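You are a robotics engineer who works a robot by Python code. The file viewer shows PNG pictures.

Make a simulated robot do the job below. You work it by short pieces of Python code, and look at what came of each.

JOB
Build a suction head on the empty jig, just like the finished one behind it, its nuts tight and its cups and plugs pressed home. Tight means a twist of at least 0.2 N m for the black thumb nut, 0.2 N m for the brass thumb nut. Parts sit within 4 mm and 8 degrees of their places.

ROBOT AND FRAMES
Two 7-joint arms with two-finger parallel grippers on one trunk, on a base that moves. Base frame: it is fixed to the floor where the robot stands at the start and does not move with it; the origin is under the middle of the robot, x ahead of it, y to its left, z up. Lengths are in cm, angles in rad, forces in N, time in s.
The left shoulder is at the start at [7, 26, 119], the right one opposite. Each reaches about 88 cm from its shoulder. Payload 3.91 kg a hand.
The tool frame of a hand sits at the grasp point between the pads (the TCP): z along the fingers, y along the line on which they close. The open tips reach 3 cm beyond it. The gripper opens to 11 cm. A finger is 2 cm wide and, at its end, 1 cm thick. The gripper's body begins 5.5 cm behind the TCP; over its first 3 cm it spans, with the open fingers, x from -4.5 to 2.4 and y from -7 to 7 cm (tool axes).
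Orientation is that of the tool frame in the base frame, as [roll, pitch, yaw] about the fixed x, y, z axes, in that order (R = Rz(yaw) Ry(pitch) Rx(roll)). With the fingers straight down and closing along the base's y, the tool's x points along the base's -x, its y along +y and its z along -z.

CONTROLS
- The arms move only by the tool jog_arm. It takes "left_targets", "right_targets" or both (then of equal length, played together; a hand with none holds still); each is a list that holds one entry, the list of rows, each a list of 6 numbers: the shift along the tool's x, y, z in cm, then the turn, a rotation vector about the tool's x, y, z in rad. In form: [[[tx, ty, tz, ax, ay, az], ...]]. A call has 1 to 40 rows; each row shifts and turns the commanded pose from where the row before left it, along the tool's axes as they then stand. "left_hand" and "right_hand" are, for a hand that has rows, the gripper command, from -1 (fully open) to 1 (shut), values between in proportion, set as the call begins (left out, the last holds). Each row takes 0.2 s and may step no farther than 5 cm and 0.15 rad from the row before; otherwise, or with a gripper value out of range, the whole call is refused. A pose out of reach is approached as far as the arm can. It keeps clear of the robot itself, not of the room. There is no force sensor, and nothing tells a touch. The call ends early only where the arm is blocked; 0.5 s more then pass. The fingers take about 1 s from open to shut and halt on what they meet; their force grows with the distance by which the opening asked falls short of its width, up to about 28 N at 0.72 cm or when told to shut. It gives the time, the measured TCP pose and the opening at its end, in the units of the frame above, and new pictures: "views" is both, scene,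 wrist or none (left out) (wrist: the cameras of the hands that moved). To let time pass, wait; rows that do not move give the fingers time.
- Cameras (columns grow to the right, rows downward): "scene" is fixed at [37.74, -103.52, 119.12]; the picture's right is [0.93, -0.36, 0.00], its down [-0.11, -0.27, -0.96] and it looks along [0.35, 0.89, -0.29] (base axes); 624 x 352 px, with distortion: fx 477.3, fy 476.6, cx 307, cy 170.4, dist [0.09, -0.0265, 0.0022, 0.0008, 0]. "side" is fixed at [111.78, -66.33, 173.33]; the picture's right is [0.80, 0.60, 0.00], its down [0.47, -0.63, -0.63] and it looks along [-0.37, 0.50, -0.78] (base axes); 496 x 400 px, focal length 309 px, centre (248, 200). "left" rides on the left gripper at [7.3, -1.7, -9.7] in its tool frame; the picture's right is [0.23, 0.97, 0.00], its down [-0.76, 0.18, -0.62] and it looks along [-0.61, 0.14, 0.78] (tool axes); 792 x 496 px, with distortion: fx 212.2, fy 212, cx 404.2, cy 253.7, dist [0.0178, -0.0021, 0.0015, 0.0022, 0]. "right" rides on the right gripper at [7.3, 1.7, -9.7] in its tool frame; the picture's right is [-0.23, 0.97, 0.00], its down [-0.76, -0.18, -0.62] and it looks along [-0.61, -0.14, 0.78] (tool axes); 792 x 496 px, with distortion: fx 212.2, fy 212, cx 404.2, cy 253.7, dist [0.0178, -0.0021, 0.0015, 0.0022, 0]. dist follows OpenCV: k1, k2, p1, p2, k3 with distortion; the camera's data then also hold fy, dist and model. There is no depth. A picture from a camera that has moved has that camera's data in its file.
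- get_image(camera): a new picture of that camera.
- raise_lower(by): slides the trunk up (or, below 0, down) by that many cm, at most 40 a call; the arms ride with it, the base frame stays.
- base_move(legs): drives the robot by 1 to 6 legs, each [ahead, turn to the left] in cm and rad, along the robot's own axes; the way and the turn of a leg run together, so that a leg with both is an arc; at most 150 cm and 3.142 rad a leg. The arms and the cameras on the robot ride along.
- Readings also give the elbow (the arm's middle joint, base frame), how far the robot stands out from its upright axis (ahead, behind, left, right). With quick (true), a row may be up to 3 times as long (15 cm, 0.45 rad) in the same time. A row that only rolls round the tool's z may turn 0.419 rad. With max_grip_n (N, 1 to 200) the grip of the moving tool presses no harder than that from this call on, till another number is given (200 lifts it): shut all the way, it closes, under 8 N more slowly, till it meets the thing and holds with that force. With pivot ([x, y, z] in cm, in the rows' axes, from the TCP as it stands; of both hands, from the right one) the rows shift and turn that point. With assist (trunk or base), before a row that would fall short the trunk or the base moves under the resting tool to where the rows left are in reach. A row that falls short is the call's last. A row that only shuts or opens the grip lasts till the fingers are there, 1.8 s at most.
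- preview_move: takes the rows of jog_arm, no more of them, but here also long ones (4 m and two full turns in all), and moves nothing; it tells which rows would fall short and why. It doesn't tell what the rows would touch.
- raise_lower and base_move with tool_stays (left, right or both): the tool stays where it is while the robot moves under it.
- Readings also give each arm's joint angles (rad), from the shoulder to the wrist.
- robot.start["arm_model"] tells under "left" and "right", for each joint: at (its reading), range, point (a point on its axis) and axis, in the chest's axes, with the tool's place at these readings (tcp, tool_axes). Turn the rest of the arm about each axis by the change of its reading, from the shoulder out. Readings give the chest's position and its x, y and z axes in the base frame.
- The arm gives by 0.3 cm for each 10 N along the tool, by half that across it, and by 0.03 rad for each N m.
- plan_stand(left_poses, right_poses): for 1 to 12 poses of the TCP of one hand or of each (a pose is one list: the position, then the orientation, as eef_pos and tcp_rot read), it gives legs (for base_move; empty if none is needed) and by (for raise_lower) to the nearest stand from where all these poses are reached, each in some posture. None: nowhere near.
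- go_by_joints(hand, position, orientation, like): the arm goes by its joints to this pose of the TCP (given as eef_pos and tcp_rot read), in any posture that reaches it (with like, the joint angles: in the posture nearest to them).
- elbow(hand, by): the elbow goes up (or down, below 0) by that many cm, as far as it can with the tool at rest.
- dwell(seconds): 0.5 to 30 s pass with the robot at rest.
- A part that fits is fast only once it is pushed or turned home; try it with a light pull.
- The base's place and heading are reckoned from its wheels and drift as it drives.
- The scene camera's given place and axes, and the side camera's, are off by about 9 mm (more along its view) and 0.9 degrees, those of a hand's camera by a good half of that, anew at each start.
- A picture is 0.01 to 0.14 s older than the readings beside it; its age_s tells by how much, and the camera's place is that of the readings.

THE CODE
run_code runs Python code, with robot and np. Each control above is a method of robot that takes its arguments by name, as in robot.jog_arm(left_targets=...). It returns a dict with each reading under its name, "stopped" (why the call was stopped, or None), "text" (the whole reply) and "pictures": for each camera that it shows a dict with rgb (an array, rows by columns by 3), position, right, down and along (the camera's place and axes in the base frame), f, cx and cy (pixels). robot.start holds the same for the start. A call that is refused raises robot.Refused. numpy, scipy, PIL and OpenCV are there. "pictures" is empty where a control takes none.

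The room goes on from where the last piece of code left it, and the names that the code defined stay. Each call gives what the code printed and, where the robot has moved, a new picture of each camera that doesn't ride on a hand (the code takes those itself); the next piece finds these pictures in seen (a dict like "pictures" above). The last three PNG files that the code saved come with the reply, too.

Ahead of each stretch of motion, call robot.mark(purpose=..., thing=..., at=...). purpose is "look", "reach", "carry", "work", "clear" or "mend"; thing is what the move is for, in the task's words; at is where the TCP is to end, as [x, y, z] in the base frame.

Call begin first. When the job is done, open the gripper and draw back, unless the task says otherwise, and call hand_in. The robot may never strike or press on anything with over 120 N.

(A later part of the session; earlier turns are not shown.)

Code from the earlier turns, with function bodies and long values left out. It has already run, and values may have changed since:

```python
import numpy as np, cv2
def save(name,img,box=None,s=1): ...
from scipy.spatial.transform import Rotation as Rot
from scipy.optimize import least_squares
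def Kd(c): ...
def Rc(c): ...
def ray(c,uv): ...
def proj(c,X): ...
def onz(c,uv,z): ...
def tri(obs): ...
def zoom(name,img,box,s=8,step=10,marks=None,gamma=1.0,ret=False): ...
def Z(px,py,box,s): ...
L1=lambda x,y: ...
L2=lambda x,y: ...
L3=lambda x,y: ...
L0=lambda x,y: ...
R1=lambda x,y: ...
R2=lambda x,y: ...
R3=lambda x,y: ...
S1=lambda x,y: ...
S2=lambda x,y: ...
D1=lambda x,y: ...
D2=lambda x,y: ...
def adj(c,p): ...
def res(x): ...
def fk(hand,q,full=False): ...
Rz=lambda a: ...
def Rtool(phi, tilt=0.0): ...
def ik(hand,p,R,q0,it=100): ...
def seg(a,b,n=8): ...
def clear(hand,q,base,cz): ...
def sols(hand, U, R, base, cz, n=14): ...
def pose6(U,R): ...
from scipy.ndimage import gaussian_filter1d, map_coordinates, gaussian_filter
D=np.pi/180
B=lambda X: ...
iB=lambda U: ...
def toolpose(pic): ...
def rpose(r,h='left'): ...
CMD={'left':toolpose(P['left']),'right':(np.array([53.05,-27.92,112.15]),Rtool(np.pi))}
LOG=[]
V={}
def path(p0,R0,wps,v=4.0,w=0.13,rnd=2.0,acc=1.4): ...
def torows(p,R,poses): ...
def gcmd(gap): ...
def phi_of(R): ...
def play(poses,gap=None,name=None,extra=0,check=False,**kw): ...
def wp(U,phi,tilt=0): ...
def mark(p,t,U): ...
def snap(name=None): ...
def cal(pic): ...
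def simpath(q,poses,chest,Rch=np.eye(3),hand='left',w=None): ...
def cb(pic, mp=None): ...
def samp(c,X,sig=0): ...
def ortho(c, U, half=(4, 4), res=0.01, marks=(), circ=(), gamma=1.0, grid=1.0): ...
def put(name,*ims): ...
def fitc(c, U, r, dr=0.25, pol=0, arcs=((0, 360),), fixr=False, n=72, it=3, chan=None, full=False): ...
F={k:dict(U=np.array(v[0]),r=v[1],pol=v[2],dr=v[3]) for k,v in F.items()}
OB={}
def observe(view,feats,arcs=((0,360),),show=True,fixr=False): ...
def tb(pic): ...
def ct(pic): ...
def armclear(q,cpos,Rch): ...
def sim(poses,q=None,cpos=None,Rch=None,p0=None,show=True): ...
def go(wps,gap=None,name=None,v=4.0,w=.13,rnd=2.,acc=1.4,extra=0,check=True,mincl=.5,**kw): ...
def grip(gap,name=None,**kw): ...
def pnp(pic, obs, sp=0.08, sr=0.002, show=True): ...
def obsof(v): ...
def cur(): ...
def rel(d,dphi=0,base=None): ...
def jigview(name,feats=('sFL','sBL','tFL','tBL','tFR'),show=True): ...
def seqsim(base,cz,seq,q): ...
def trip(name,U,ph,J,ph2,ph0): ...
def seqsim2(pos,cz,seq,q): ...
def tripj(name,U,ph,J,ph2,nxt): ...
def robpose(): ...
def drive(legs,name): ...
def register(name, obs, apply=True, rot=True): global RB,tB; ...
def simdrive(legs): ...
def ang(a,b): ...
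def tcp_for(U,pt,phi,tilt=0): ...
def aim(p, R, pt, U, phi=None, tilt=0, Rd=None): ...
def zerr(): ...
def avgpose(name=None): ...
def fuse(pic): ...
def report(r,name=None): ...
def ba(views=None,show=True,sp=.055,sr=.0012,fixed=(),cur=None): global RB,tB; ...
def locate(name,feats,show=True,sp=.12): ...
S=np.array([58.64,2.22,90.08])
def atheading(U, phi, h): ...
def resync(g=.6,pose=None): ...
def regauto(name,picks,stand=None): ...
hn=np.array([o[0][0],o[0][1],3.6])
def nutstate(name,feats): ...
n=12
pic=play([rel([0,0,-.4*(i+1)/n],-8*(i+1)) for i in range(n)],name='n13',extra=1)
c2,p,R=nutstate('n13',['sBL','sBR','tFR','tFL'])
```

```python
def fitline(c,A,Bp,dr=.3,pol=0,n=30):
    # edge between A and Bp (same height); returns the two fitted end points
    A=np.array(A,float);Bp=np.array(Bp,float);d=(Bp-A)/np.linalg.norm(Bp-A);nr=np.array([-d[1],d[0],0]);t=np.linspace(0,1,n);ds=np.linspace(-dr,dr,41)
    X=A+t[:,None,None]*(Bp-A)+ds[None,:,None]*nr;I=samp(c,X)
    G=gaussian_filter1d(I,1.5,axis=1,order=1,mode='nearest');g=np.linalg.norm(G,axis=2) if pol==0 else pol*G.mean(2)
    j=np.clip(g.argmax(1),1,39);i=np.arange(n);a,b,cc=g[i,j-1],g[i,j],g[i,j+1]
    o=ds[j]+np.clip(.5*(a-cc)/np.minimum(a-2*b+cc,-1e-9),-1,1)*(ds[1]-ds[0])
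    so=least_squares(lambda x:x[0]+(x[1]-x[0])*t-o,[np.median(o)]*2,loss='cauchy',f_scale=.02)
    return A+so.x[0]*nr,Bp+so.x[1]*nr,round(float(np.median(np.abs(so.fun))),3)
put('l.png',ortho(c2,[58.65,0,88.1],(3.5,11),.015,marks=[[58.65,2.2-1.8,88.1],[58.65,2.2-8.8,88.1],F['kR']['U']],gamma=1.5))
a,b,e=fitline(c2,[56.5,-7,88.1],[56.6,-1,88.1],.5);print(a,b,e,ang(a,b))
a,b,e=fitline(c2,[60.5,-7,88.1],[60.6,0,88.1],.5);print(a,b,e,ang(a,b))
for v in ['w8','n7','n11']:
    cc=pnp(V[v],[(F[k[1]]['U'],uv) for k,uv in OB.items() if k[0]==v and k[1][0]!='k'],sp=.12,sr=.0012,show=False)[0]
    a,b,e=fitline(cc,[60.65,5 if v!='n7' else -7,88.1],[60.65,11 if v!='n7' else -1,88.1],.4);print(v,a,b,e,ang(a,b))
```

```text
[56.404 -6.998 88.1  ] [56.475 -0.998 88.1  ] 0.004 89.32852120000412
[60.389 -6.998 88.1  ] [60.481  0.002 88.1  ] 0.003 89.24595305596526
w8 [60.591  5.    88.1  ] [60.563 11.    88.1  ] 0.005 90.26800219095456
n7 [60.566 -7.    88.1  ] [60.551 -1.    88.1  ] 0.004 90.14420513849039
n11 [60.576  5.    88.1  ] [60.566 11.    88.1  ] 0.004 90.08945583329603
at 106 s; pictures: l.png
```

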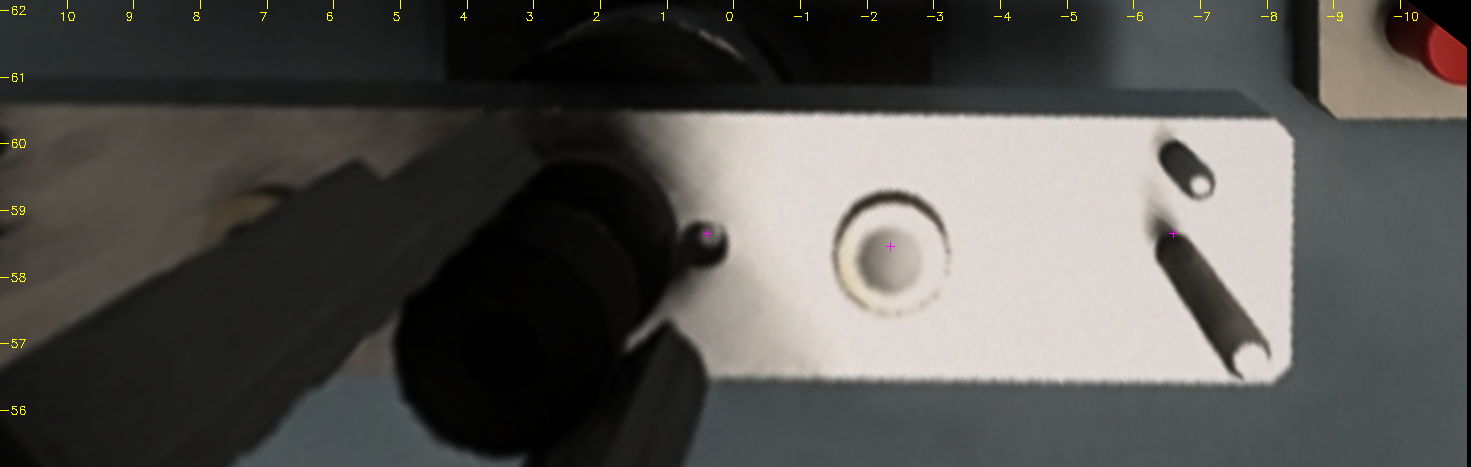

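```python
def roll(deg,step=.40,dz=0.,**kw):
    # pure roll about the tool axis; negative = clockwise from above
    n=int(np.ceil(abs(deg)*D/step))+1;w=np.ones(n);w[0]=w[-1]=.5;w*=-deg*D/w.sum()
    p,R=CMD['left'];ps=[]
    if dz: p=p+[0,0,dz];ps.append((p,R))
    for a in np.cumsum(w): ps.append((p,R@Rz(a)))
    rows=torows(*CMD['left'],ps)
    for r_ in rows[(1 if dz else 0):]: r_[:5]=[0.]*5
    a=dict(left_targets=[rows])
    if kw.get('gap') is not None: a['left_hand']=gcmd(kw['gap'])
    r=robot.jog_arm(**a);CMD['left']=ps[-1];r['pictures']={}
    pic=report(r,kw.get('name'))
    if r['stopped']: print(r['text']);raise RuntimeError('stopped')
    return pic
pic=roll(-44,name='n14');z14=tb(pic)[0][2]
pic=play([rel([0,0,.22])],gap=3.7,name='n15')
pic=roll(300,name='n16')
k=ct(pic);put('r.png',ortho(ct(V['n14']),[0,0,1.55],(2.5,2.5),.008,gamma=.5),ortho(ct(V['n15']),[0,0,1.55],(2.5,2.5),.008,gamma=.5),ortho(k,[0,0,1.55],(2.5,2.5),.008,gamma=.5))
print(fitc(k,[0,0,1.55],.42,.3,1))
c2,p,R=nutstate('n16',['sFL','sFR','tFR']);print(p)
```

```text
[n14] t=106.7 stop=None tcp=[58.56  2.17 92.52] phi=-95.2 err=[-0.01  0.02  0.08] rerr=[ 0.004 -0.    -0.003] read-err=[0.01 0.04 0.13] gap=2.48 q=[ 1.7   1.08 -2.17  1.84 -1.08 -0.07 -2.6 ] elbow=[ 41.  13. 131.] cz=129.52
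[n15] t=107.6 stop=None tcp=[58.64  2.1  92.74] phi=-95.0 err=[ 0.08 -0.04  0.08] rerr=[-0.001  0.003 -0.   ] read-err=[-0.08  0.13  0.06] gap=3.7 q=[ 1.7   1.08 -2.17  1.84 -1.09 -0.06 -2.6 ] elbow=[ 41.  13. 131.] cz=129.52
[n16] t=111.0 stop=None tcp=[58.53  1.99 92.59] phi=-154.9 err=[-0.03 -0.16 -0.07] rerr=[0.004 0.002 0.002] read-err=[0.   0.24 0.18] gap=3.7 q=[ 1.41  1.13 -1.74  1.82 -1.29 -0.14  2.59] elbow=[ 39.  13. 126.] cz=129.84
(array([-0.062,  0.034,  1.55 ]), np.float64(0.44), 0.006)
hole (array([-0.062,  0.034,  1.55 ]), np.float64(0.44), 0.006) bottom-stud [-0.074  0.06  -1.039] zerr 0.02 tilt [-0.001  0.004]
[58.556  2.205 92.641]
at 111 s; pictures: scene, side, r.png
```

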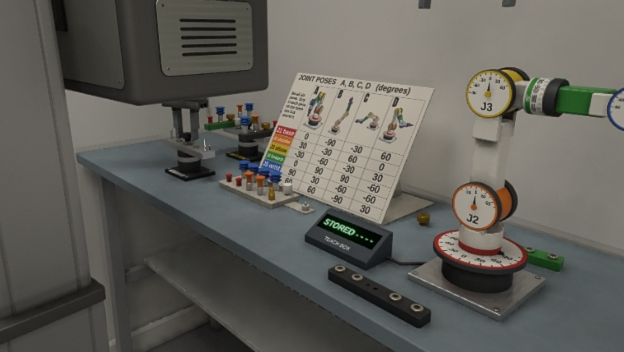

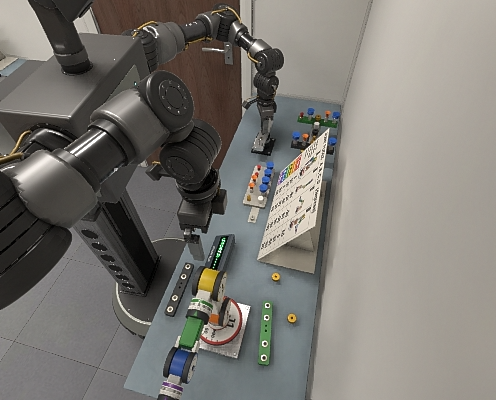

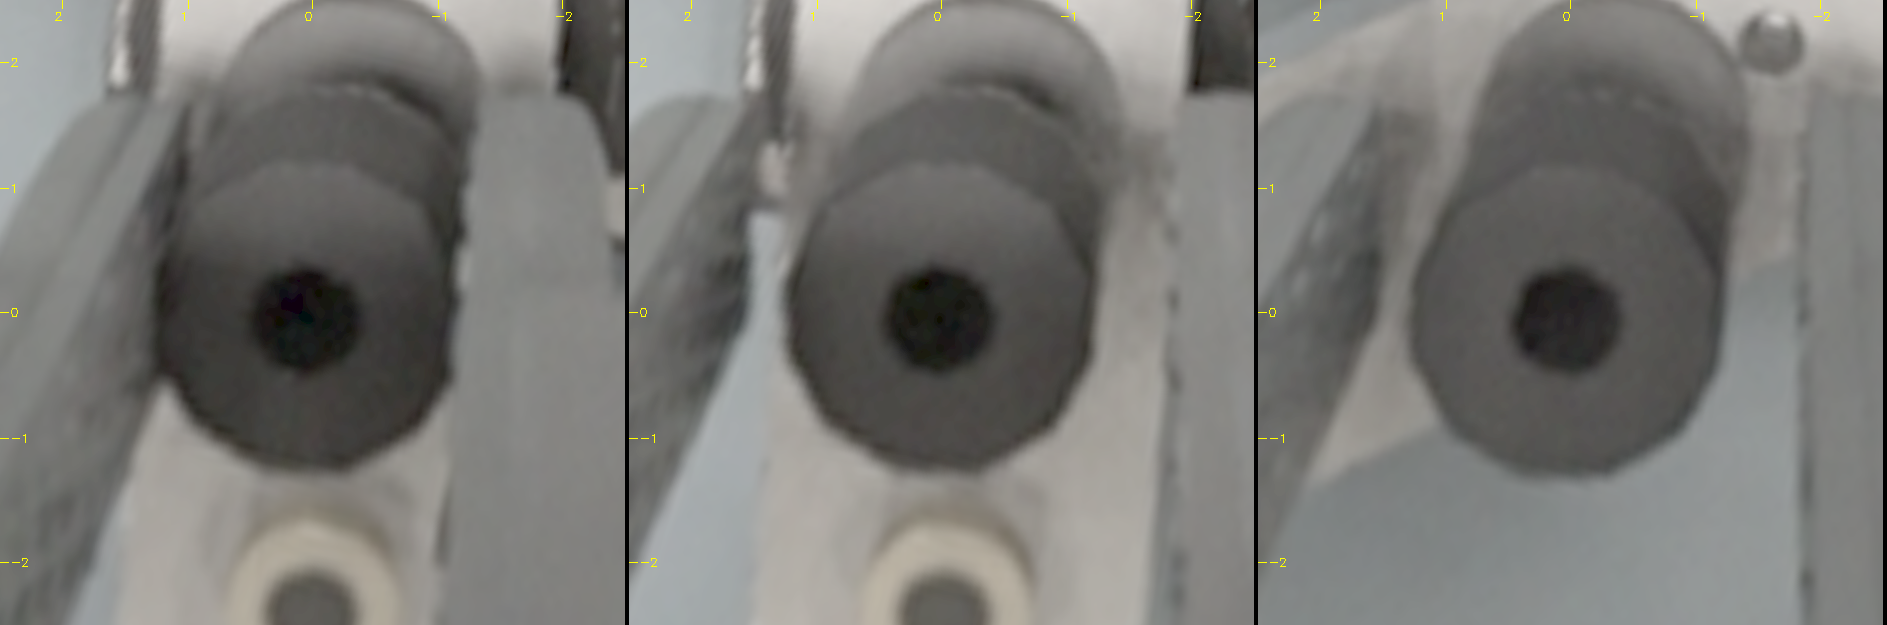

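```python
pic=grip(0,'n17')
pic=roll(-300,dz=-.2,name='n18',step=.35)
c2,p,R=nutstate('n18',['sBR','tFR','tFL']);print(p)
put('r.png',ortho(ct(V['n17']),[0,0,1.55],(3,2.5),.008,gamma=.5),ortho(ct(V['n18']),[0,0,1.55],(3,2.5),.008,gamma=.5))
```

```text
[n17] t=111.6 stop=None tcp=[58.54  2.   92.6 ] phi=-154.9 err=[-0.03 -0.15 -0.06] rerr=[0.004 0.002 0.001] read-err=[0.   0.24 0.18] gap=2.38 q=[ 1.41  1.13 -1.74  1.82 -1.29 -0.14  2.59] elbow=[ 39.  13. 126.] cz=129.84
[n18] t=115.5 stop=None tcp=[58.53  2.2  92.56] phi=-95.3 err=[-0.03  0.05  0.1 ] rerr=[-0.002 -0.001 -0.006] read-err=[ 0.08 -0.07 -0.04] gap=2.34 q=[ 1.65  1.09 -2.12  1.83 -1.1  -0.08 -2.62] elbow=[ 41.  13. 130.] cz=130.16
hole (array([-0.114,  0.042,  1.55 ]), np.float64(0.439), 0.01) bottom-stud [-0.128 -0.037 -1.133] zerr 0.08 tilt [-0.    -0.001]
[58.559  2.144 92.547]
at 115 s; pictures: scene, side, r.png
```

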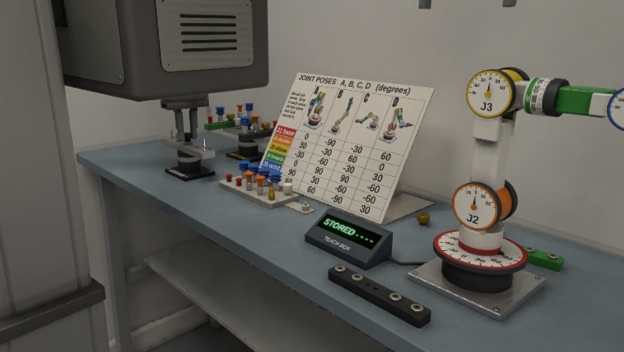

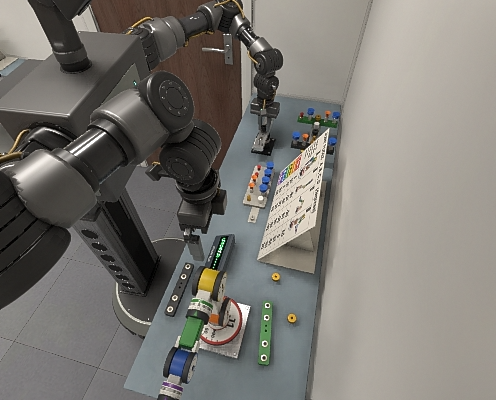

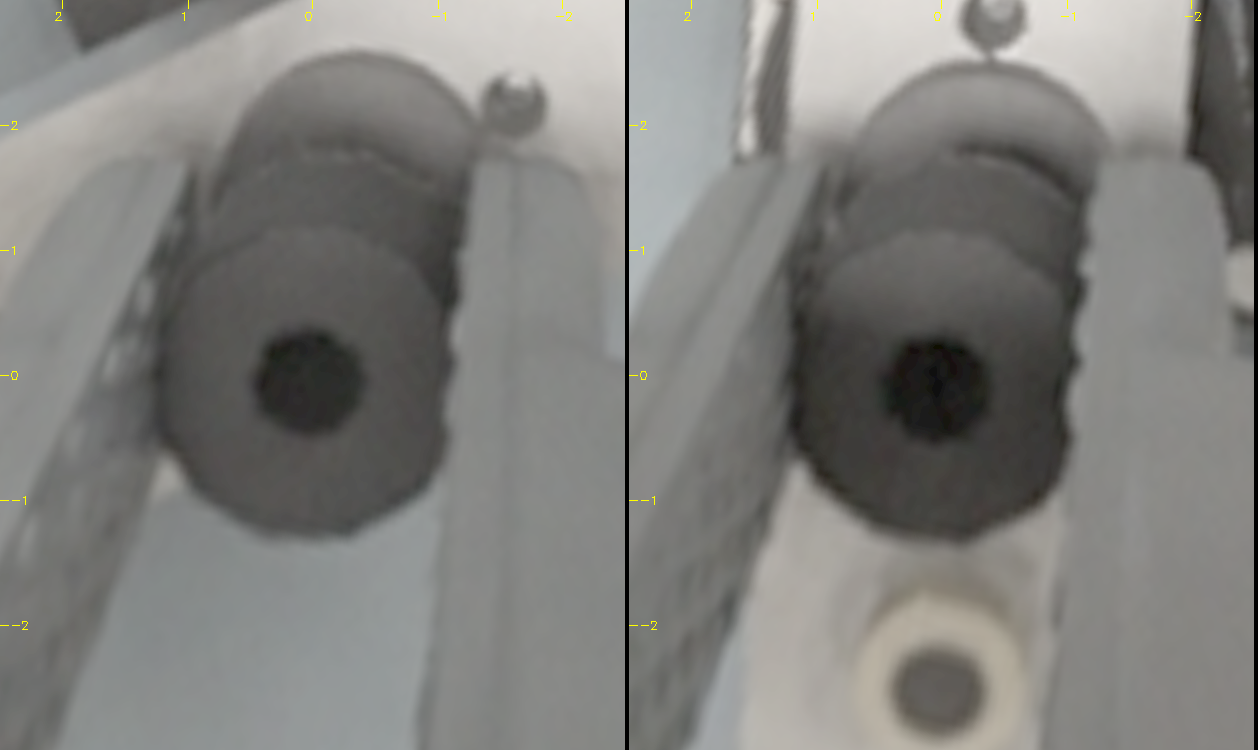

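```python
for v in ['n14','n15','n18']:
    k=ct(V[v]);zt=92.6-88.1
    h=fitc(k,[-.08,.04,1.55],.43,.2,1)[0];kl=fitc(k,onz(k,proj(k,[-2.55,0,1.55]),zt-.4),.43,.25,1);ph_=fitc(k,onz(k,proj(k,[2.85,-.4,1.55]),zt),.34,.2,1)
    w=fitc(k,[0,0,zt],1.4,.15,1,arcs=((-50,50),),fixr=True)
    print(v,h.round(3),kl,ph_,w,'dist',np.linalg.norm(kl[0][:2]-ph_[0][:2]).round(3))
put('l.png',*[zoom('',V[v],(370,170,440,275),s=9,gamma=.6,ret=True) for v in ['n14','n15','n18']])
```

```text
n14 [-0.059  0.056  1.55 ] (array([-4.62 ,  0.418,  4.1  ]), np.float64(0.467), 0.005) (array([ 1.811, -0.06 ,  4.5  ]), np.float64(0.34), 0.008) (array([0.009, 0.041, 4.5  ]), 1.4, 0.004) dist 6.449
n15 [-0.054  0.032  1.55 ] (array([-4.64 ,  0.376,  4.1  ]), np.float64(0.464), 0.005) (array([ 1.779, -0.093,  4.5  ]), np.float64(0.337), 0.01) (array([-0.021,  0.012,  4.5  ]), 1.4, 0.005) dist 6.436
n18 [-0.114  0.042  1.55 ] (array([-4.764,  0.436,  4.1  ]), np.float64(0.474), 0.005) (array([ 1.708, -0.054,  4.5  ]), np.float64(0.343), 0.007) (array([-0.096,  0.046,  4.5  ]), 1.4, 0.005) dist 6.491
at 115 s; pictures: l.png
```

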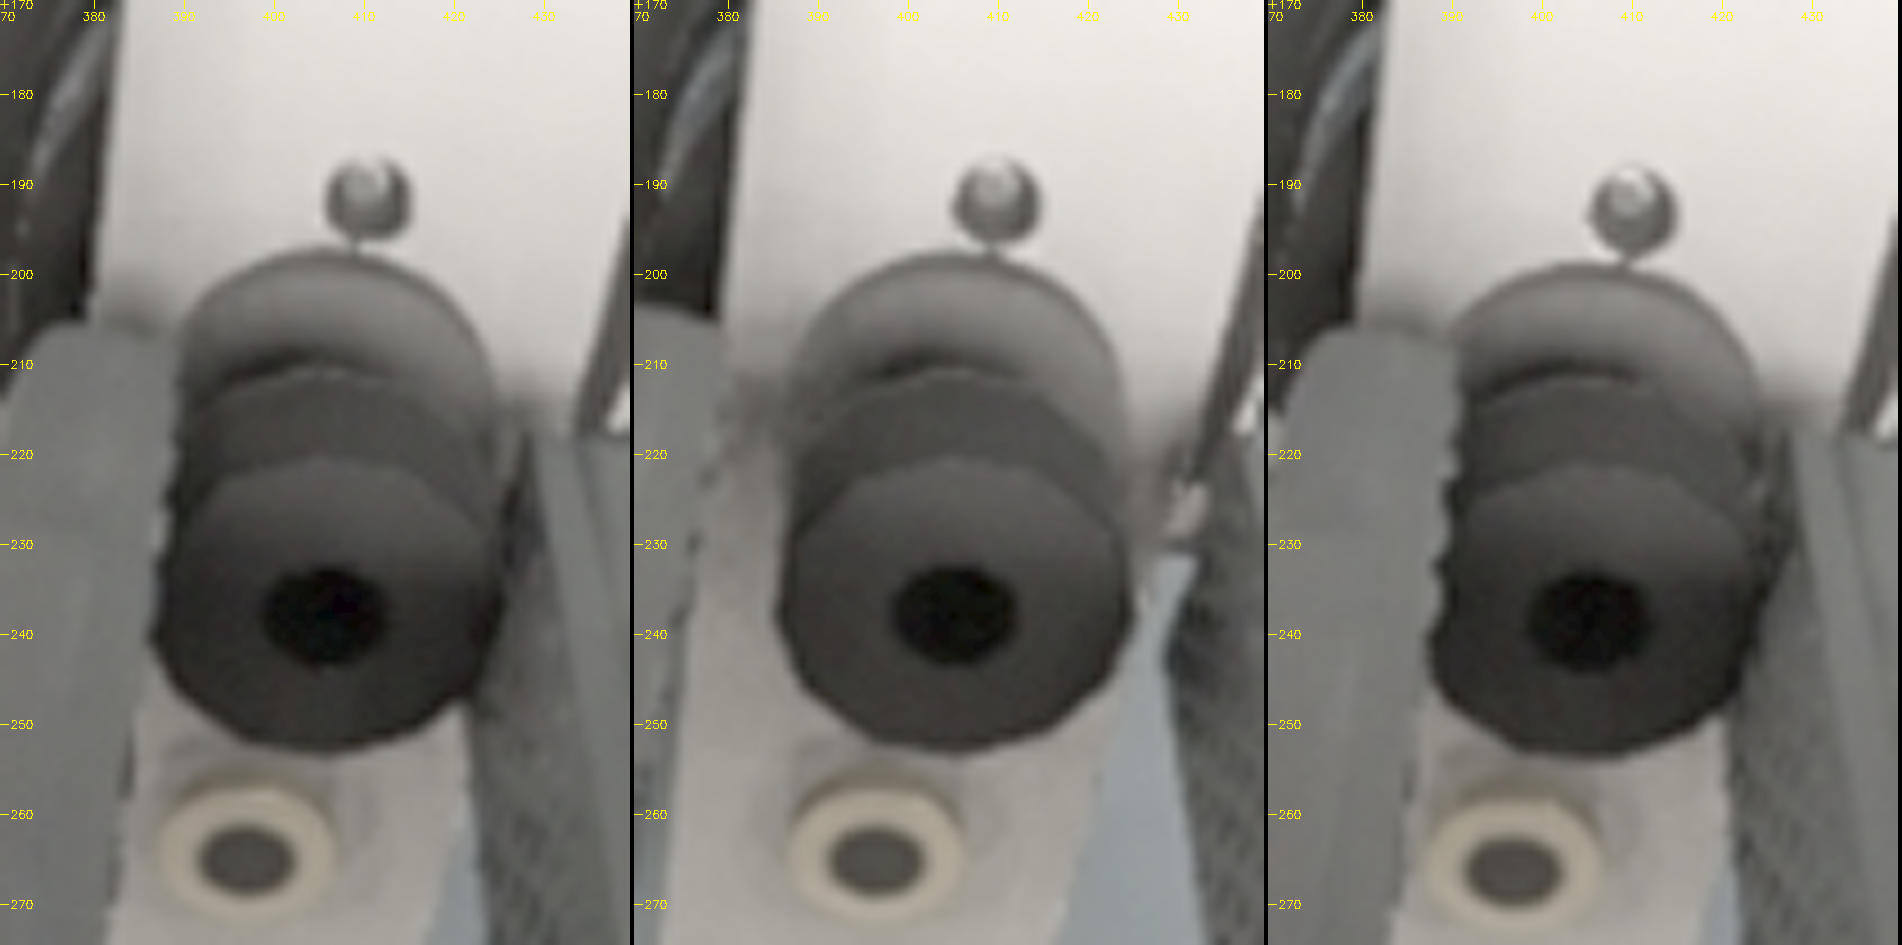

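```python
def phase12(c,U,r,arcs=((100,260),)):
    ang_=np.radians(np.concatenate([np.arange(a,b,2.) for a,b in arcs]));e=np.c_[np.cos(ang_),np.sin(ang_),0*ang_];ds=np.linspace(-.2,.2,41)
    I=samp(c,np.array(U)+e[:,None]*(r+ds)[None,:,None]);g=np.linalg.norm(gaussian_filter1d(I,1.5,axis=1,order=1,mode='nearest'),axis=2)
    g2=g**4;rr=r+(g2*ds).sum(1)/g2.sum(1)
    A=np.c_[np.ones(len(rr)),e[:,:2],np.cos(12*ang_),np.sin(12*ang_)];x=np.linalg.lstsq(A,rr,rcond=None)[0]
    return round(np.degrees(np.arctan2(x[4],x[3]))/12%30,1),round(np.hypot(x[3],x[4]),3)
cnt=[0]
def stroke(tag,deg=300,dz=-.1,zt=1.55,rh=.43,opn=3.7,back=300,shift=(0,0,0)):
    cnt[0]+=1;n=f'{tag}{cnt[0]}'
    play([rel(shift)],gap=opn,name=n+'o')
    pic=roll(back,name=n+'b');k=ct(pic);o=fitc(k,[0,0,zt],rh,.25,1);print('   open: hole',o,phase12(k,o[0],1.26))
    pic=grip(0,n+'g')
    pic=roll(-deg,dz=dz,name=n,step=.35);k=ct(pic);o=fitc(k,[0,0,zt],rh,.25,1);print('   end: hole',o,phase12(k,o[0],1.26,((125,235),)))
    return n
for i in range(2):
    n=stroke('k',shift=(0,0,.05) if i==0 else (0,0,0))
    c2,p,R=locate(n,['sBR','tFR','tFL'],show=False);print('   z',p.round(3))
put('l.png',*[zoom('',V[v],(360,170,450,275),s=7,gamma=.6,ret=True) for v in ['n18','k1','k2']])
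```

```text
[k1o] t=116.3 stop=None tcp=[58.54  2.18 92.46] phi=-95.0 err=[-0.03  0.03 -0.05] rerr=[0.    0.002 0.   ] read-err=[-0.01  0.06  0.05] gap=3.7 q=[ 1.65  1.09 -2.12  1.82 -1.1  -0.08 -2.62] elbow=[ 41.  13. 130.] cz=130.16
[k1b] t=119.8 stop=None tcp=[58.57  2.25 92.54] phi=-155.1 err=[0.01 0.1  0.03] rerr=[ 0.005  0.001 -0.001] read-err=[ 0.01 -0.01 -0.01] gap=3.7 q=[ 1.39  1.13 -1.72  1.8  -1.28 -0.15  2.57] elbow=[ 40.  13. 126.] cz=130.02
   open: hole (array([-0.042, -0.017,  1.55 ]), np.float64(0.448), 0.009) (np.float64(8.8), np.float64(0.014))
[k1g] t=120.6 stop=None tcp=[58.51  2.17 92.57] phi=-155.1 err=[-0.05  0.02  0.06] rerr=[ 0.002 -0.002 -0.002] read-err=[ 0.03  0.   -0.05] gap=2.46 q=[ 1.39  1.13 -1.72  1.81 -1.28 -0.15  2.57] elbow=[ 39.  13. 126.] cz=130.02
[k1] t=124.4 stop=None tcp=[58.67  2.03 92.36] phi=-95.1 err=[ 0.11 -0.12 -0.05] rerr=[ 0.    -0.001 -0.001] read-err=[-0.17  0.1  -0.11] gap=2.46 q=[ 1.62  1.09 -2.09  1.82 -1.1  -0.09 -2.62] elbow=[ 41.  13. 130.] cz=130.48
   end: hole (array([-0.151,  0.046,  1.55 ]), np.float64(0.452), 0.012) (np.float64(10.1), np.float64(0.017))
   z [58.543  2.133 92.407]
[k2o] t=125.2 stop=None tcp=[58.31  2.26 92.38] phi=-95.2 err=[-0.25  0.12 -0.03] rerr=[-0.001 -0.002 -0.003] read-err=[ 0.09 -0.04 -0.05] gap=3.65 q=[ 1.62  1.09 -2.09  1.82 -1.1  -0.09 -2.63] elbow=[ 40.  13. 130.] cz=130.48
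[k2b] t=128.6 stop=None tcp=[58.51  2.16 92.38] phi=-154.7 err=[-0.05  0.01 -0.03] rerr=[ 0.003 -0.001  0.005] read-err=[-0.08  0.01 -0.04] gap=3.65 q=[ 1.37  1.13 -1.7   1.8  -1.29 -0.16  2.58] elbow=[ 39.  13. 126.] cz=130.08
   open: hole (array([-0.141, -0.02 ,  1.55 ]), np.float64(0.451), 0.008) (np.float64(9.6), np.float64(0.016))
[k2g] t=129.2 stop=None tcp=[58.65  2.23 92.35] phi=-155.2 err=[ 0.08  0.08 -0.05] rerr=[ 0.005 -0.002 -0.003] read-err=[-0.16 -0.03 -0.  ] gap=2.45 q=[ 1.37  1.13 -1.7   1.8  -1.29 -0.16  2.57] elbow=[ 39.  13. 126.] cz=130.08
[k2] t=133.1 stop=None tcp=[58.6   2.21 92.25] phi=-95.1 err=[ 0.04  0.07 -0.06] rerr=[-0.001  0.001 -0.001] read-err=[-0.09 -0.06 -0.02] gap=2.45 q=[ 1.63  1.09 -2.11  1.82 -1.09 -0.09 -2.62] elbow=[ 41.  13. 130.] cz=130.35
   end: hole (array([-0.139,  0.047,  1.55 ]), np.float64(0.455), 0.011) (np.float64(7.8), np.float64(0.017))
   z [58.562  2.143 92.256]
at 133 s; pictures: scene, side, l.png
```

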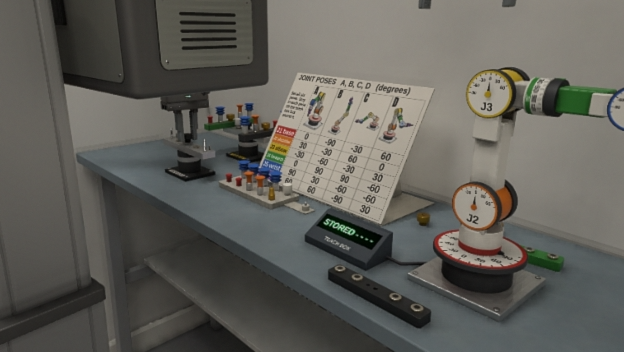

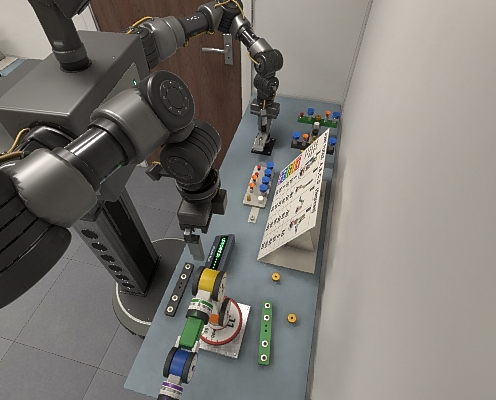

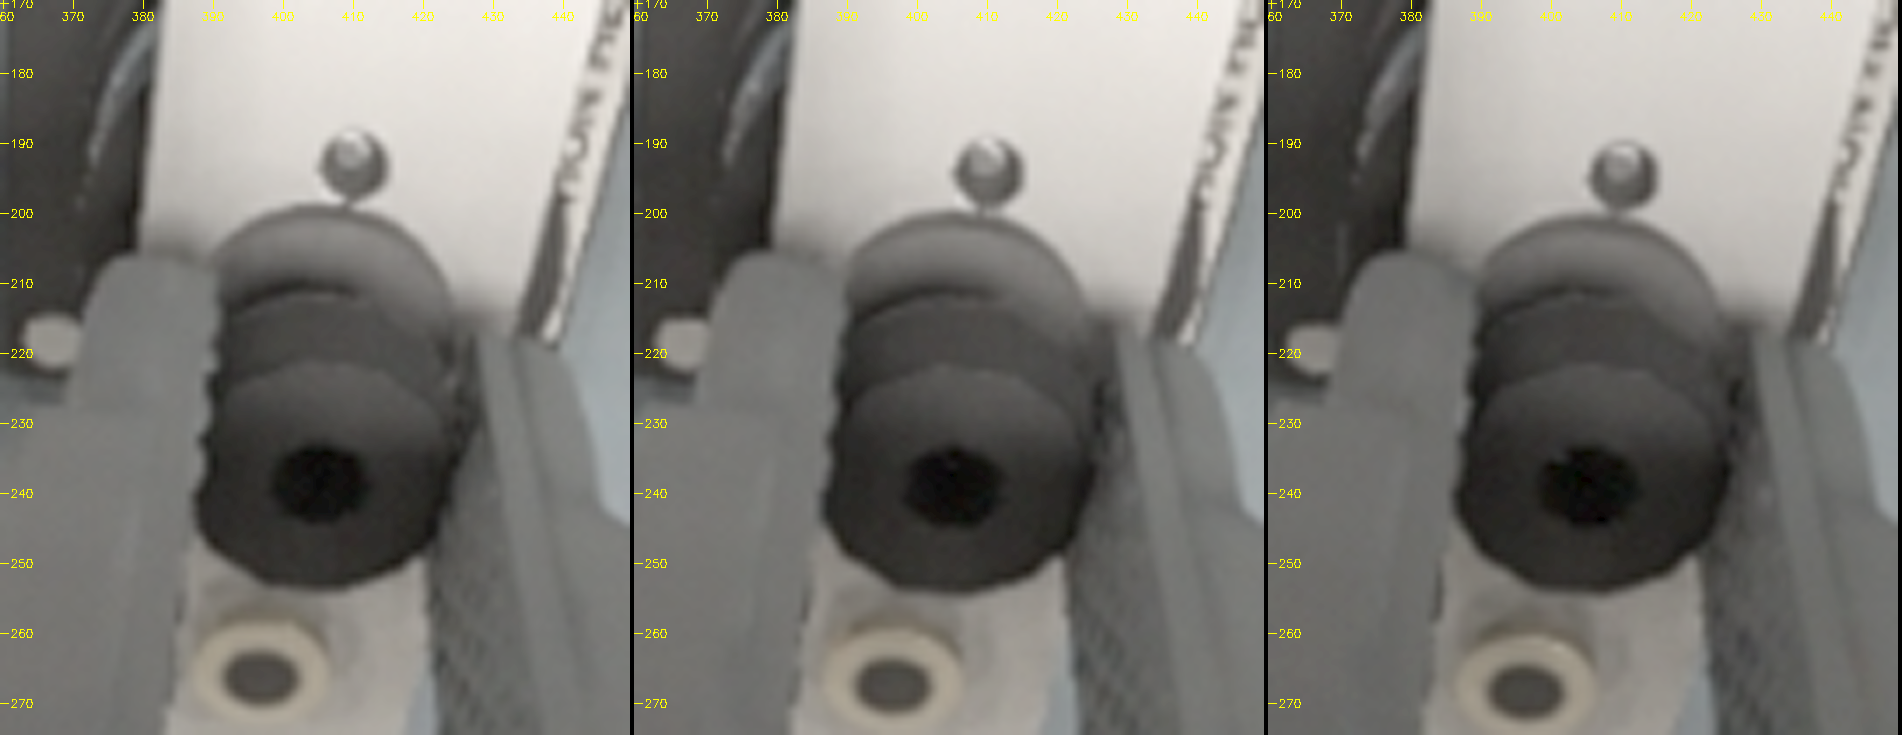

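```python
def lag():
    a,b,c_=LOG[-1];return float(.7*Rot.from_matrix(b[1]@c_[1].T).as_rotvec()[2]+.3*Rot.from_matrix(a[1]@c_[1].T).as_rotvec()[2])
def rewind(tag,back=300,shift=(0,0,0),zt=1.55,rh=.43,opn=3.7):
    play([rel(shift)],gap=opn,name=tag+'o')
    pic=roll(back,name=tag+'b');k=ct(pic);o=fitc(k,[0,0,zt],rh,.25,1);print('   open: hole',o,phase12(k,o[0],1.26))
    return grip(0,tag+'g')
def tighten(tag,total=300,part=100,zt=1.55,rh=.43,dz=-.035,thr=.006):
    done=0
    while done<total:
        d=min(part,total-done);pic=roll(-d,dz=dz if done==0 else 0,name=f'{tag}_{done+d}',step=.3);done+=d
        k=ct(pic);o=fitc(k,[-.05,0,zt],rh,.25,1);print('   turned',done,'lag',round(lag(),4),'hole',o[0].round(2),'phase',phase12(k,o[0],1.26,((125,235),)))
        if lag()>thr: return True
    return False
rewind('k3',shift=(0,0,.03))
print(tighten('k3',dz=-.06))
zoom('l.png',V['last'],(300,120,510,300),s=5,gamma=.6,step=20)
```

```text
[k3o] t=133.9 stop=None tcp=[58.5   2.06 92.33] phi=-95.1 err=[-0.07 -0.09 -0.01] rerr=[-0.001  0.002 -0.002] read-err=[0.1  0.09 0.08] gap=3.71 q=[ 1.63  1.09 -2.11  1.82 -1.09 -0.09 -2.62] elbow=[ 41.  13. 130.] cz=130.35
[k3b] t=137.4 stop=None tcp=[58.36  2.09 92.35] phi=-154.8 err=[-0.21 -0.06  0.01] rerr=[0.004 0.001 0.004] read-err=[ 0.17  0.08 -0.15] gap=3.71 q=[ 1.39  1.13 -1.72  1.81 -1.28 -0.15  2.58] elbow=[ 39.  13. 126.] cz=129.98
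   open: hole (array([-0.095,  0.025,  1.55 ]), np.float64(0.446), 0.009) (np.float64(8.7), np.float64(0.016))
[k3g] t=138.2 stop=None tcp=[58.39  2.1  92.31] phi=-154.8 err=[-0.18 -0.05 -0.03] rerr=[0.003 0.001 0.003] read-err=[ 0.17  0.09 -0.15] gap=2.33 q=[ 1.39  1.13 -1.72  1.8  -1.28 -0.15  2.57] elbow=[ 39.  13. 126.] cz=129.98
[k3_100] t=140.3 stop=None tcp=[58.53  2.21 92.32] phi=105.0 err=[-0.04  0.07  0.04] rerr=[-0.    -0.004  0.   ] read-err=[ 0.03  0.05 -0.07] gap=2.33 q=[ 1.48  1.12 -1.85  1.81 -1.22 -0.13  0.84] elbow=[ 40.  13. 127.] cz=129.84
   turned 100 lag 0.0002 hole [-0.12  0.03  1.55] phase (np.float64(9.3), np.float64(0.011))
[k3_200] t=142.1 stop=None tcp=[58.66  2.13 92.27] phi=5.1 err=[ 0.1  -0.02 -0.01] rerr=[-0.002 -0.003  0.002] read-err=[-0.07  0.09  0.04] gap=2.33 q=[ 1.54  1.11 -1.97  1.82 -1.15 -0.12 -0.89] elbow=[ 40.  13. 129.] cz=130.4
   turned 200 lag 0.0018 hole [-0.11  0.04  1.55] phase (np.float64(9.2), np.float64(0.014))
[k3_300] t=144.3 stop=None tcp=[58.58  2.16 92.18] phi=-95.2 err=[ 0.02  0.01 -0.1 ] rerr=[-0.002 -0.001 -0.003] read-err=[-0.04  0.05  0.1 ] gap=2.33 q=[ 1.63  1.09 -2.1   1.82 -1.1  -0.09 -2.62] elbow=[ 41.  13. 130.] cz=130.14
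   turned 300 lag -0.0026 hole [-0.11  0.06  1.55] phase (np.float64(9.7), np.float64(0.015))
False
at 144 s; pictures: scene, side, l.png
```

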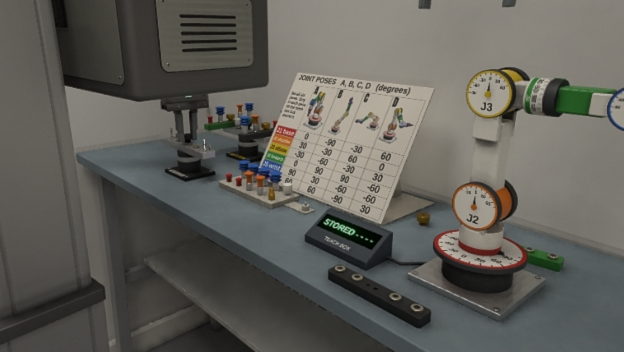

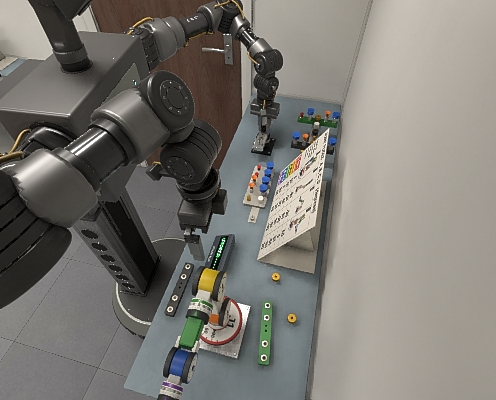

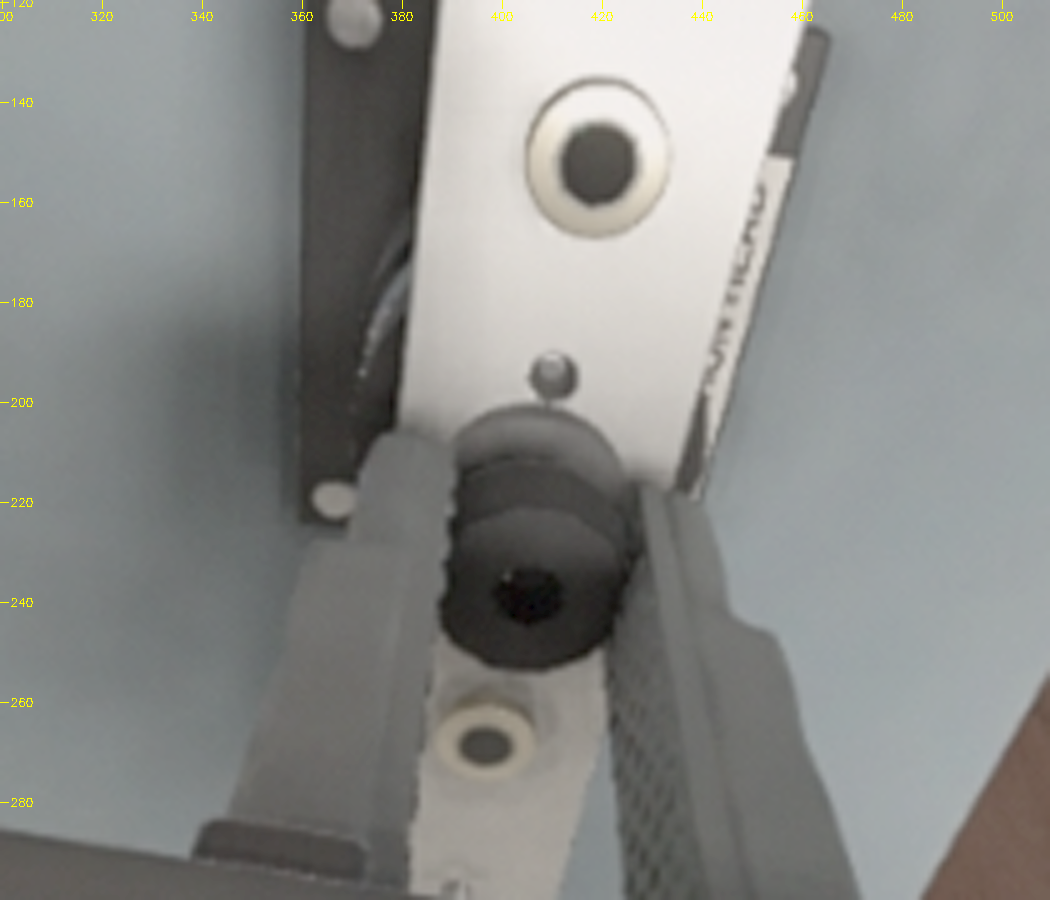

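```python
cs={v:pnp(V[v],[(F[k[1]]['U'],uv) for k,uv in OB.items() if k[0]==v and k[1][0]!='k'],sp=.12,sr=.0012,show=False)[0] for v in ['f6','f7','bm4','bm7','bm10','n6','s0']}
ob=[]
for v in ['f6','bm4','bm10','n6','s0']:
    o=fitc(cs[v],[80.08,5.28,90.7],.42,.35,1);print(v,o);ob.append((cs[v],proj(cs[v],o[0])))
print(tri(ob))
ob=[]
for v,f in [('k3_100',['sFL','sFR','tFR','tFL']),('k3_200',['sBL','sBR']),('k3_300',['sBR','tFR','tFL'])]:
    c2,p,R=locate(v,f,show=False);k=ct(V[v]);o=fitc(k,[-.1,0,1.55],.43,.25,1);ob.append((c2,proj(k,o[0])));print(p)
print(tri(ob))
sc2=robot.get_image(camera='scene')['pictures']['scene'];zoom('r.png',sc2,(165,115,215,165),s=16,gamma=.7,step=5)
```

```text
f6 (array([80.247,  5.288, 90.7  ]), np.float64(0.425), 0.015)
bm4 (array([80.145,  5.356, 90.7  ]), np.float64(0.421), 0.008)
bm10 (array([80.136,  5.34 , 90.7  ]), np.float64(0.422), 0.012)
n6 (array([80.176,  5.414, 90.7  ]), np.float64(0.401), 0.009)
s0 (array([80.098,  5.331, 90.7  ]), np.float64(0.395), 0.011)
(array([80.067,  5.318, 90.757]), [array([-0., -0.]), array([-0.1,  0.1]), array([0. , 0.2]), array([-0.1, -0.1]), array([-0.,  0.])])
[58.546  2.283 92.256]
[58.601  2.244 92.263]
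[58.55   2.183 92.212]
(array([58.552,  2.216, 90.794]), [array([-0.6, -0.1]), array([-0.1,  0. ]), array([-0.6,  0.1])])
at 144 s; pictures: r.png
```

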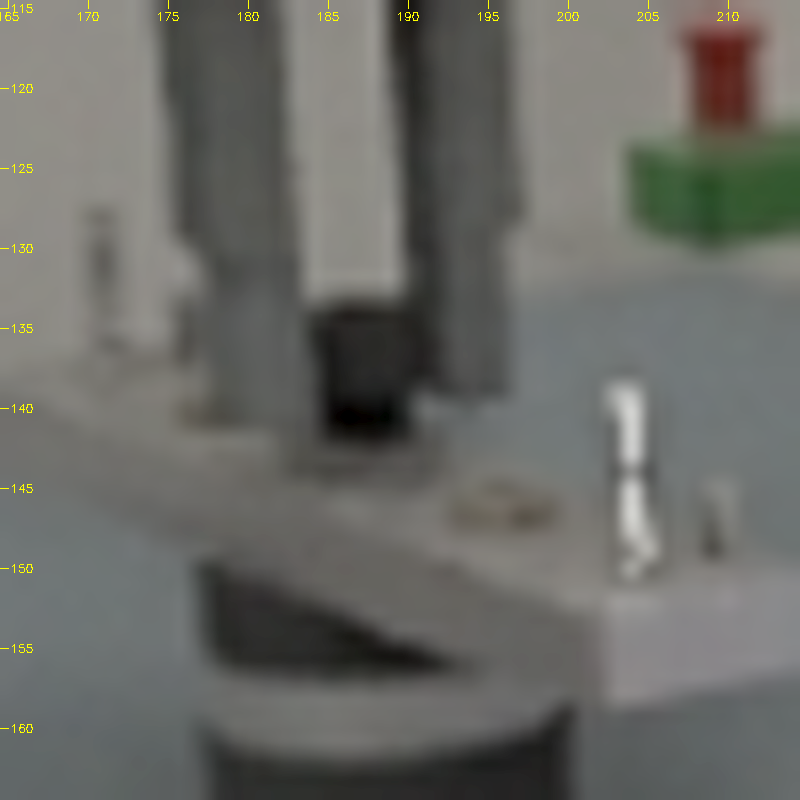

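```python
rewind('k4',shift=(0,0,0))
print(tighten('k4',part=60,dz=-.05))
zoom('l.png',V['last'],(300,120,510,300),s=5,gamma=.6,step=20)
```

```text
[k4o] t=145.3 stop=None tcp=[58.6   2.16 92.18] phi=-95.2 err=[ 0.03  0.01 -0.1 ] rerr=[-0.002 -0.001 -0.003] read-err=[0.   0.12 0.14] gap=3.72 q=[ 1.63  1.09 -2.1   1.82 -1.1  -0.09 -2.62] elbow=[ 41.  13. 130.] cz=130.14
[k4b] t=148.8 stop=None tcp=[58.49  2.25 92.23] phi=-154.8 err=[-0.07  0.1  -0.05] rerr=[ 0.004 -0.004  0.004] read-err=[0.09 0.08 0.06] gap=3.72 q=[ 1.38  1.13 -1.72  1.81 -1.28 -0.15  2.58] elbow=[ 39.  13. 126.] cz=129.91
   open: hole (array([ 0.017, -0.015,  1.55 ]), np.float64(0.443), 0.008) (np.float64(9.5), np.float64(0.016))
[k4g] t=149.5 stop=None tcp=[58.49  2.22 92.29] phi=-155.1 err=[-0.07  0.07  0.01] rerr=[ 0.003 -0.002 -0.002] read-err=[0.05 0.06 0.  ] gap=2.48 q=[ 1.38  1.13 -1.72  1.81 -1.28 -0.15  2.57] elbow=[ 39.  13. 126.] cz=129.91
[k4_60] t=151.1 stop=None tcp=[58.53  2.34 92.27] phi=144.8 err=[-0.03  0.19  0.04] rerr=[ 0.002 -0.005 -0.004] read-err=[-0.02 -0.24 -0.1 ] gap=2.48 q=[ 1.44  1.13 -1.79  1.81 -1.25 -0.14  1.53] elbow=[ 39.  13. 126.] cz=129.7
   turned 60 lag -0.0037 hole [-0.06  0.03  1.55] phase (np.float64(7.8), np.float64(0.014))
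[k4_120] t=152.5 stop=None tcp=[58.63  2.29 92.25] phi=85.1 err=[0.07 0.14 0.02] rerr=[-0.002 -0.004  0.001] read-err=[-0.07 -0.17 -0.09] gap=2.48 q=[ 1.48  1.13 -1.85  1.82 -1.22 -0.13  0.5 ] elbow=[ 40.  13. 127.] cz=129.71
   turned 120 lag 0.0014 hole [-0.04  0.02  1.55] phase (np.float64(7.2), np.float64(0.015))
[k4_180] t=154.0 stop=None tcp=[58.56  2.17 92.13] phi=25.1 err=[-0.    0.03 -0.1 ] rerr=[-0.003  0.002  0.002] read-err=[-0.04 -0.13  0.  ] gap=2.44 q=[ 1.5   1.12 -1.9   1.81 -1.19 -0.12 -0.55] elbow=[ 40.  13. 128.] cz=130.25
   turned 180 lag 0.0026 hole [0.04 0.04 1.55] phase (np.float64(20.7), np.float64(0.018))
[k4_240] t=155.6 stop=None tcp=[58.64  2.1  92.21] phi=-34.4 err=[ 0.07 -0.04 -0.02] rerr=[-0.     0.003  0.011] read-err=[-0.08  0.13  0.05] gap=2.32 q=[ 1.54  1.1  -1.97  1.8  -1.15 -0.11 -1.59] elbow=[ 40.  13. 128.] cz=130.47
   turned 240 lag 0.0106 hole [-0.02  0.05  1.55] phase (np.float64(7.1), np.float64(0.013))
True
at 156 s; pictures: scene, side, l.png
```

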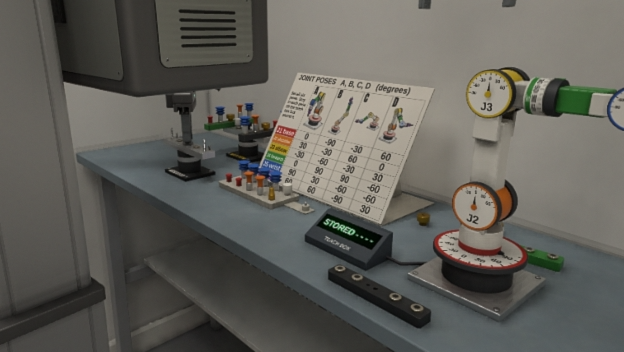

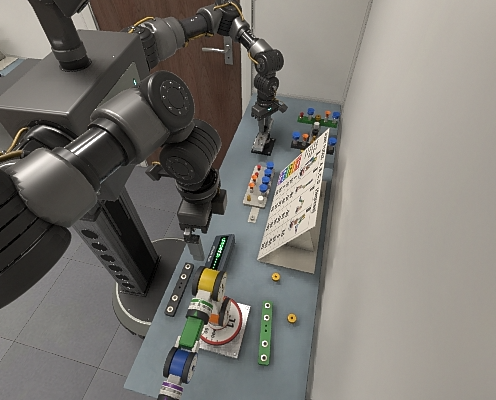

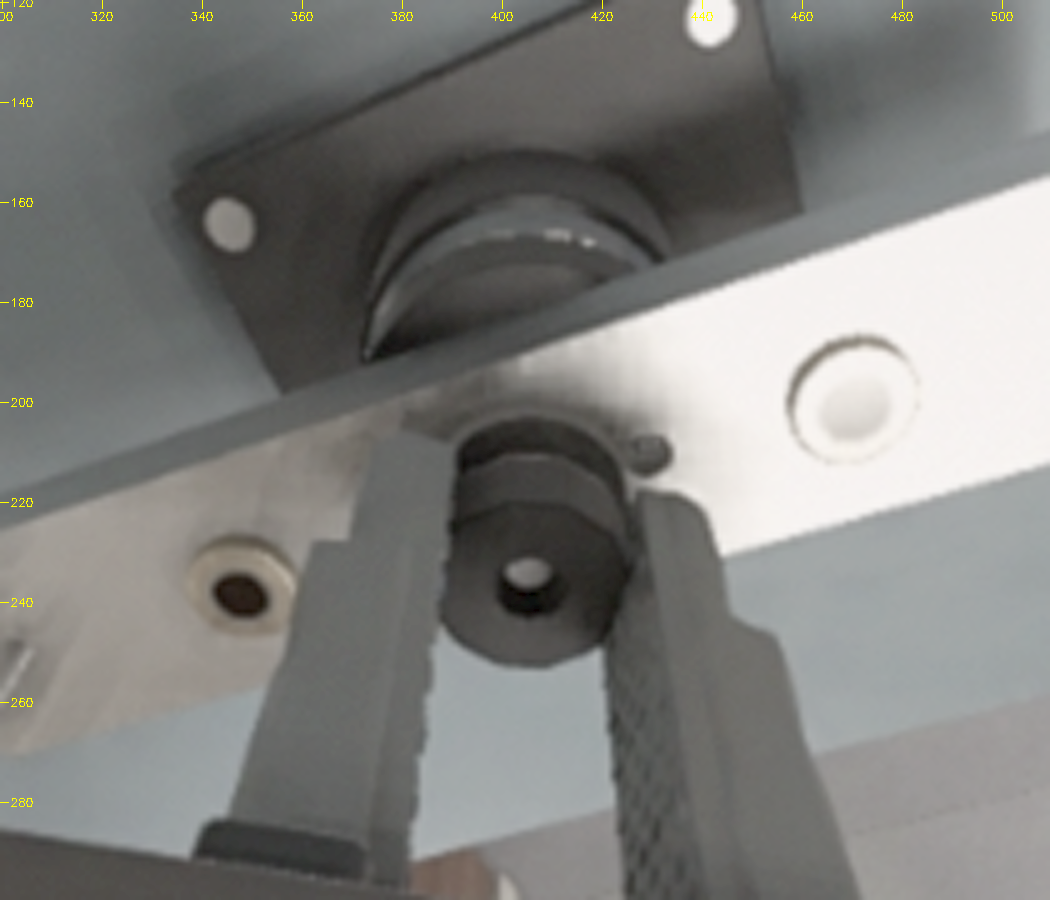

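```python
def worldphase(name,zt=1.55,rh=.43):
    k=ct(V[name]);o=fitc(k,[0,0,zt],rh,.25,0);ph_=phase12(k,[o[0][0],o[0][1],zt],1.26,((125,235),))[0];R=tb(V[name])[1]
    return round((np.degrees(np.arctan2(R[1,0],R[0,0]))-ph_)%30,1),ph_
for v in ['k4_60','k4_120','k4_180','k4_240']: print(v,worldphase(v))
for i in range(2):
    pic=roll(-6,name=f'k5_{i}',step=.15);print('  lag',round(lag(),4),worldphase(f'k5_{i}'))
put('l.png',*[ortho(ct(V[v]),[0,0,1.55],(2.2,2.2),.01,gamma=.5) for v in ['k4_180','k4_240','k5_0','k5_1']])
```

```text
k4_60 (np.float64(17.0), np.float64(7.8))
k4_120 (np.float64(17.5), np.float64(7.6))
k4_180 (np.float64(4.4), np.float64(20.7))
k4_240 (np.float64(18.6), np.float64(7.0))
[k5_0] t=156.3 stop=None tcp=[58.64  2.24 92.27] phi=-40.3 err=[0.08 0.1  0.04] rerr=[-0.002  0.002  0.013] read-err=[-0.1  -0.01 -0.01] gap=2.32 q=[ 1.54  1.1  -1.98  1.8  -1.15 -0.11 -1.69] elbow=[ 40.  13. 129.] cz=130.46
  lag 0.0134 (np.float64(13.0), np.float64(6.8))
[k5_1] t=157.1 stop=None tcp=[58.57  2.23 92.24] phi=-46.1 err=[0.01 0.08 0.01] rerr=[-0.     0.002  0.015] read-err=[-0.02  0.01  0.02] gap=2.32 q=[ 1.54  1.1  -1.98  1.8  -1.15 -0.11 -1.79] elbow=[ 40.  13. 129.] cz=130.46
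  lag 0.0152 (np.float64(7.3), np.float64(6.6))
at 157 s; pictures: scene, side, l.png
```

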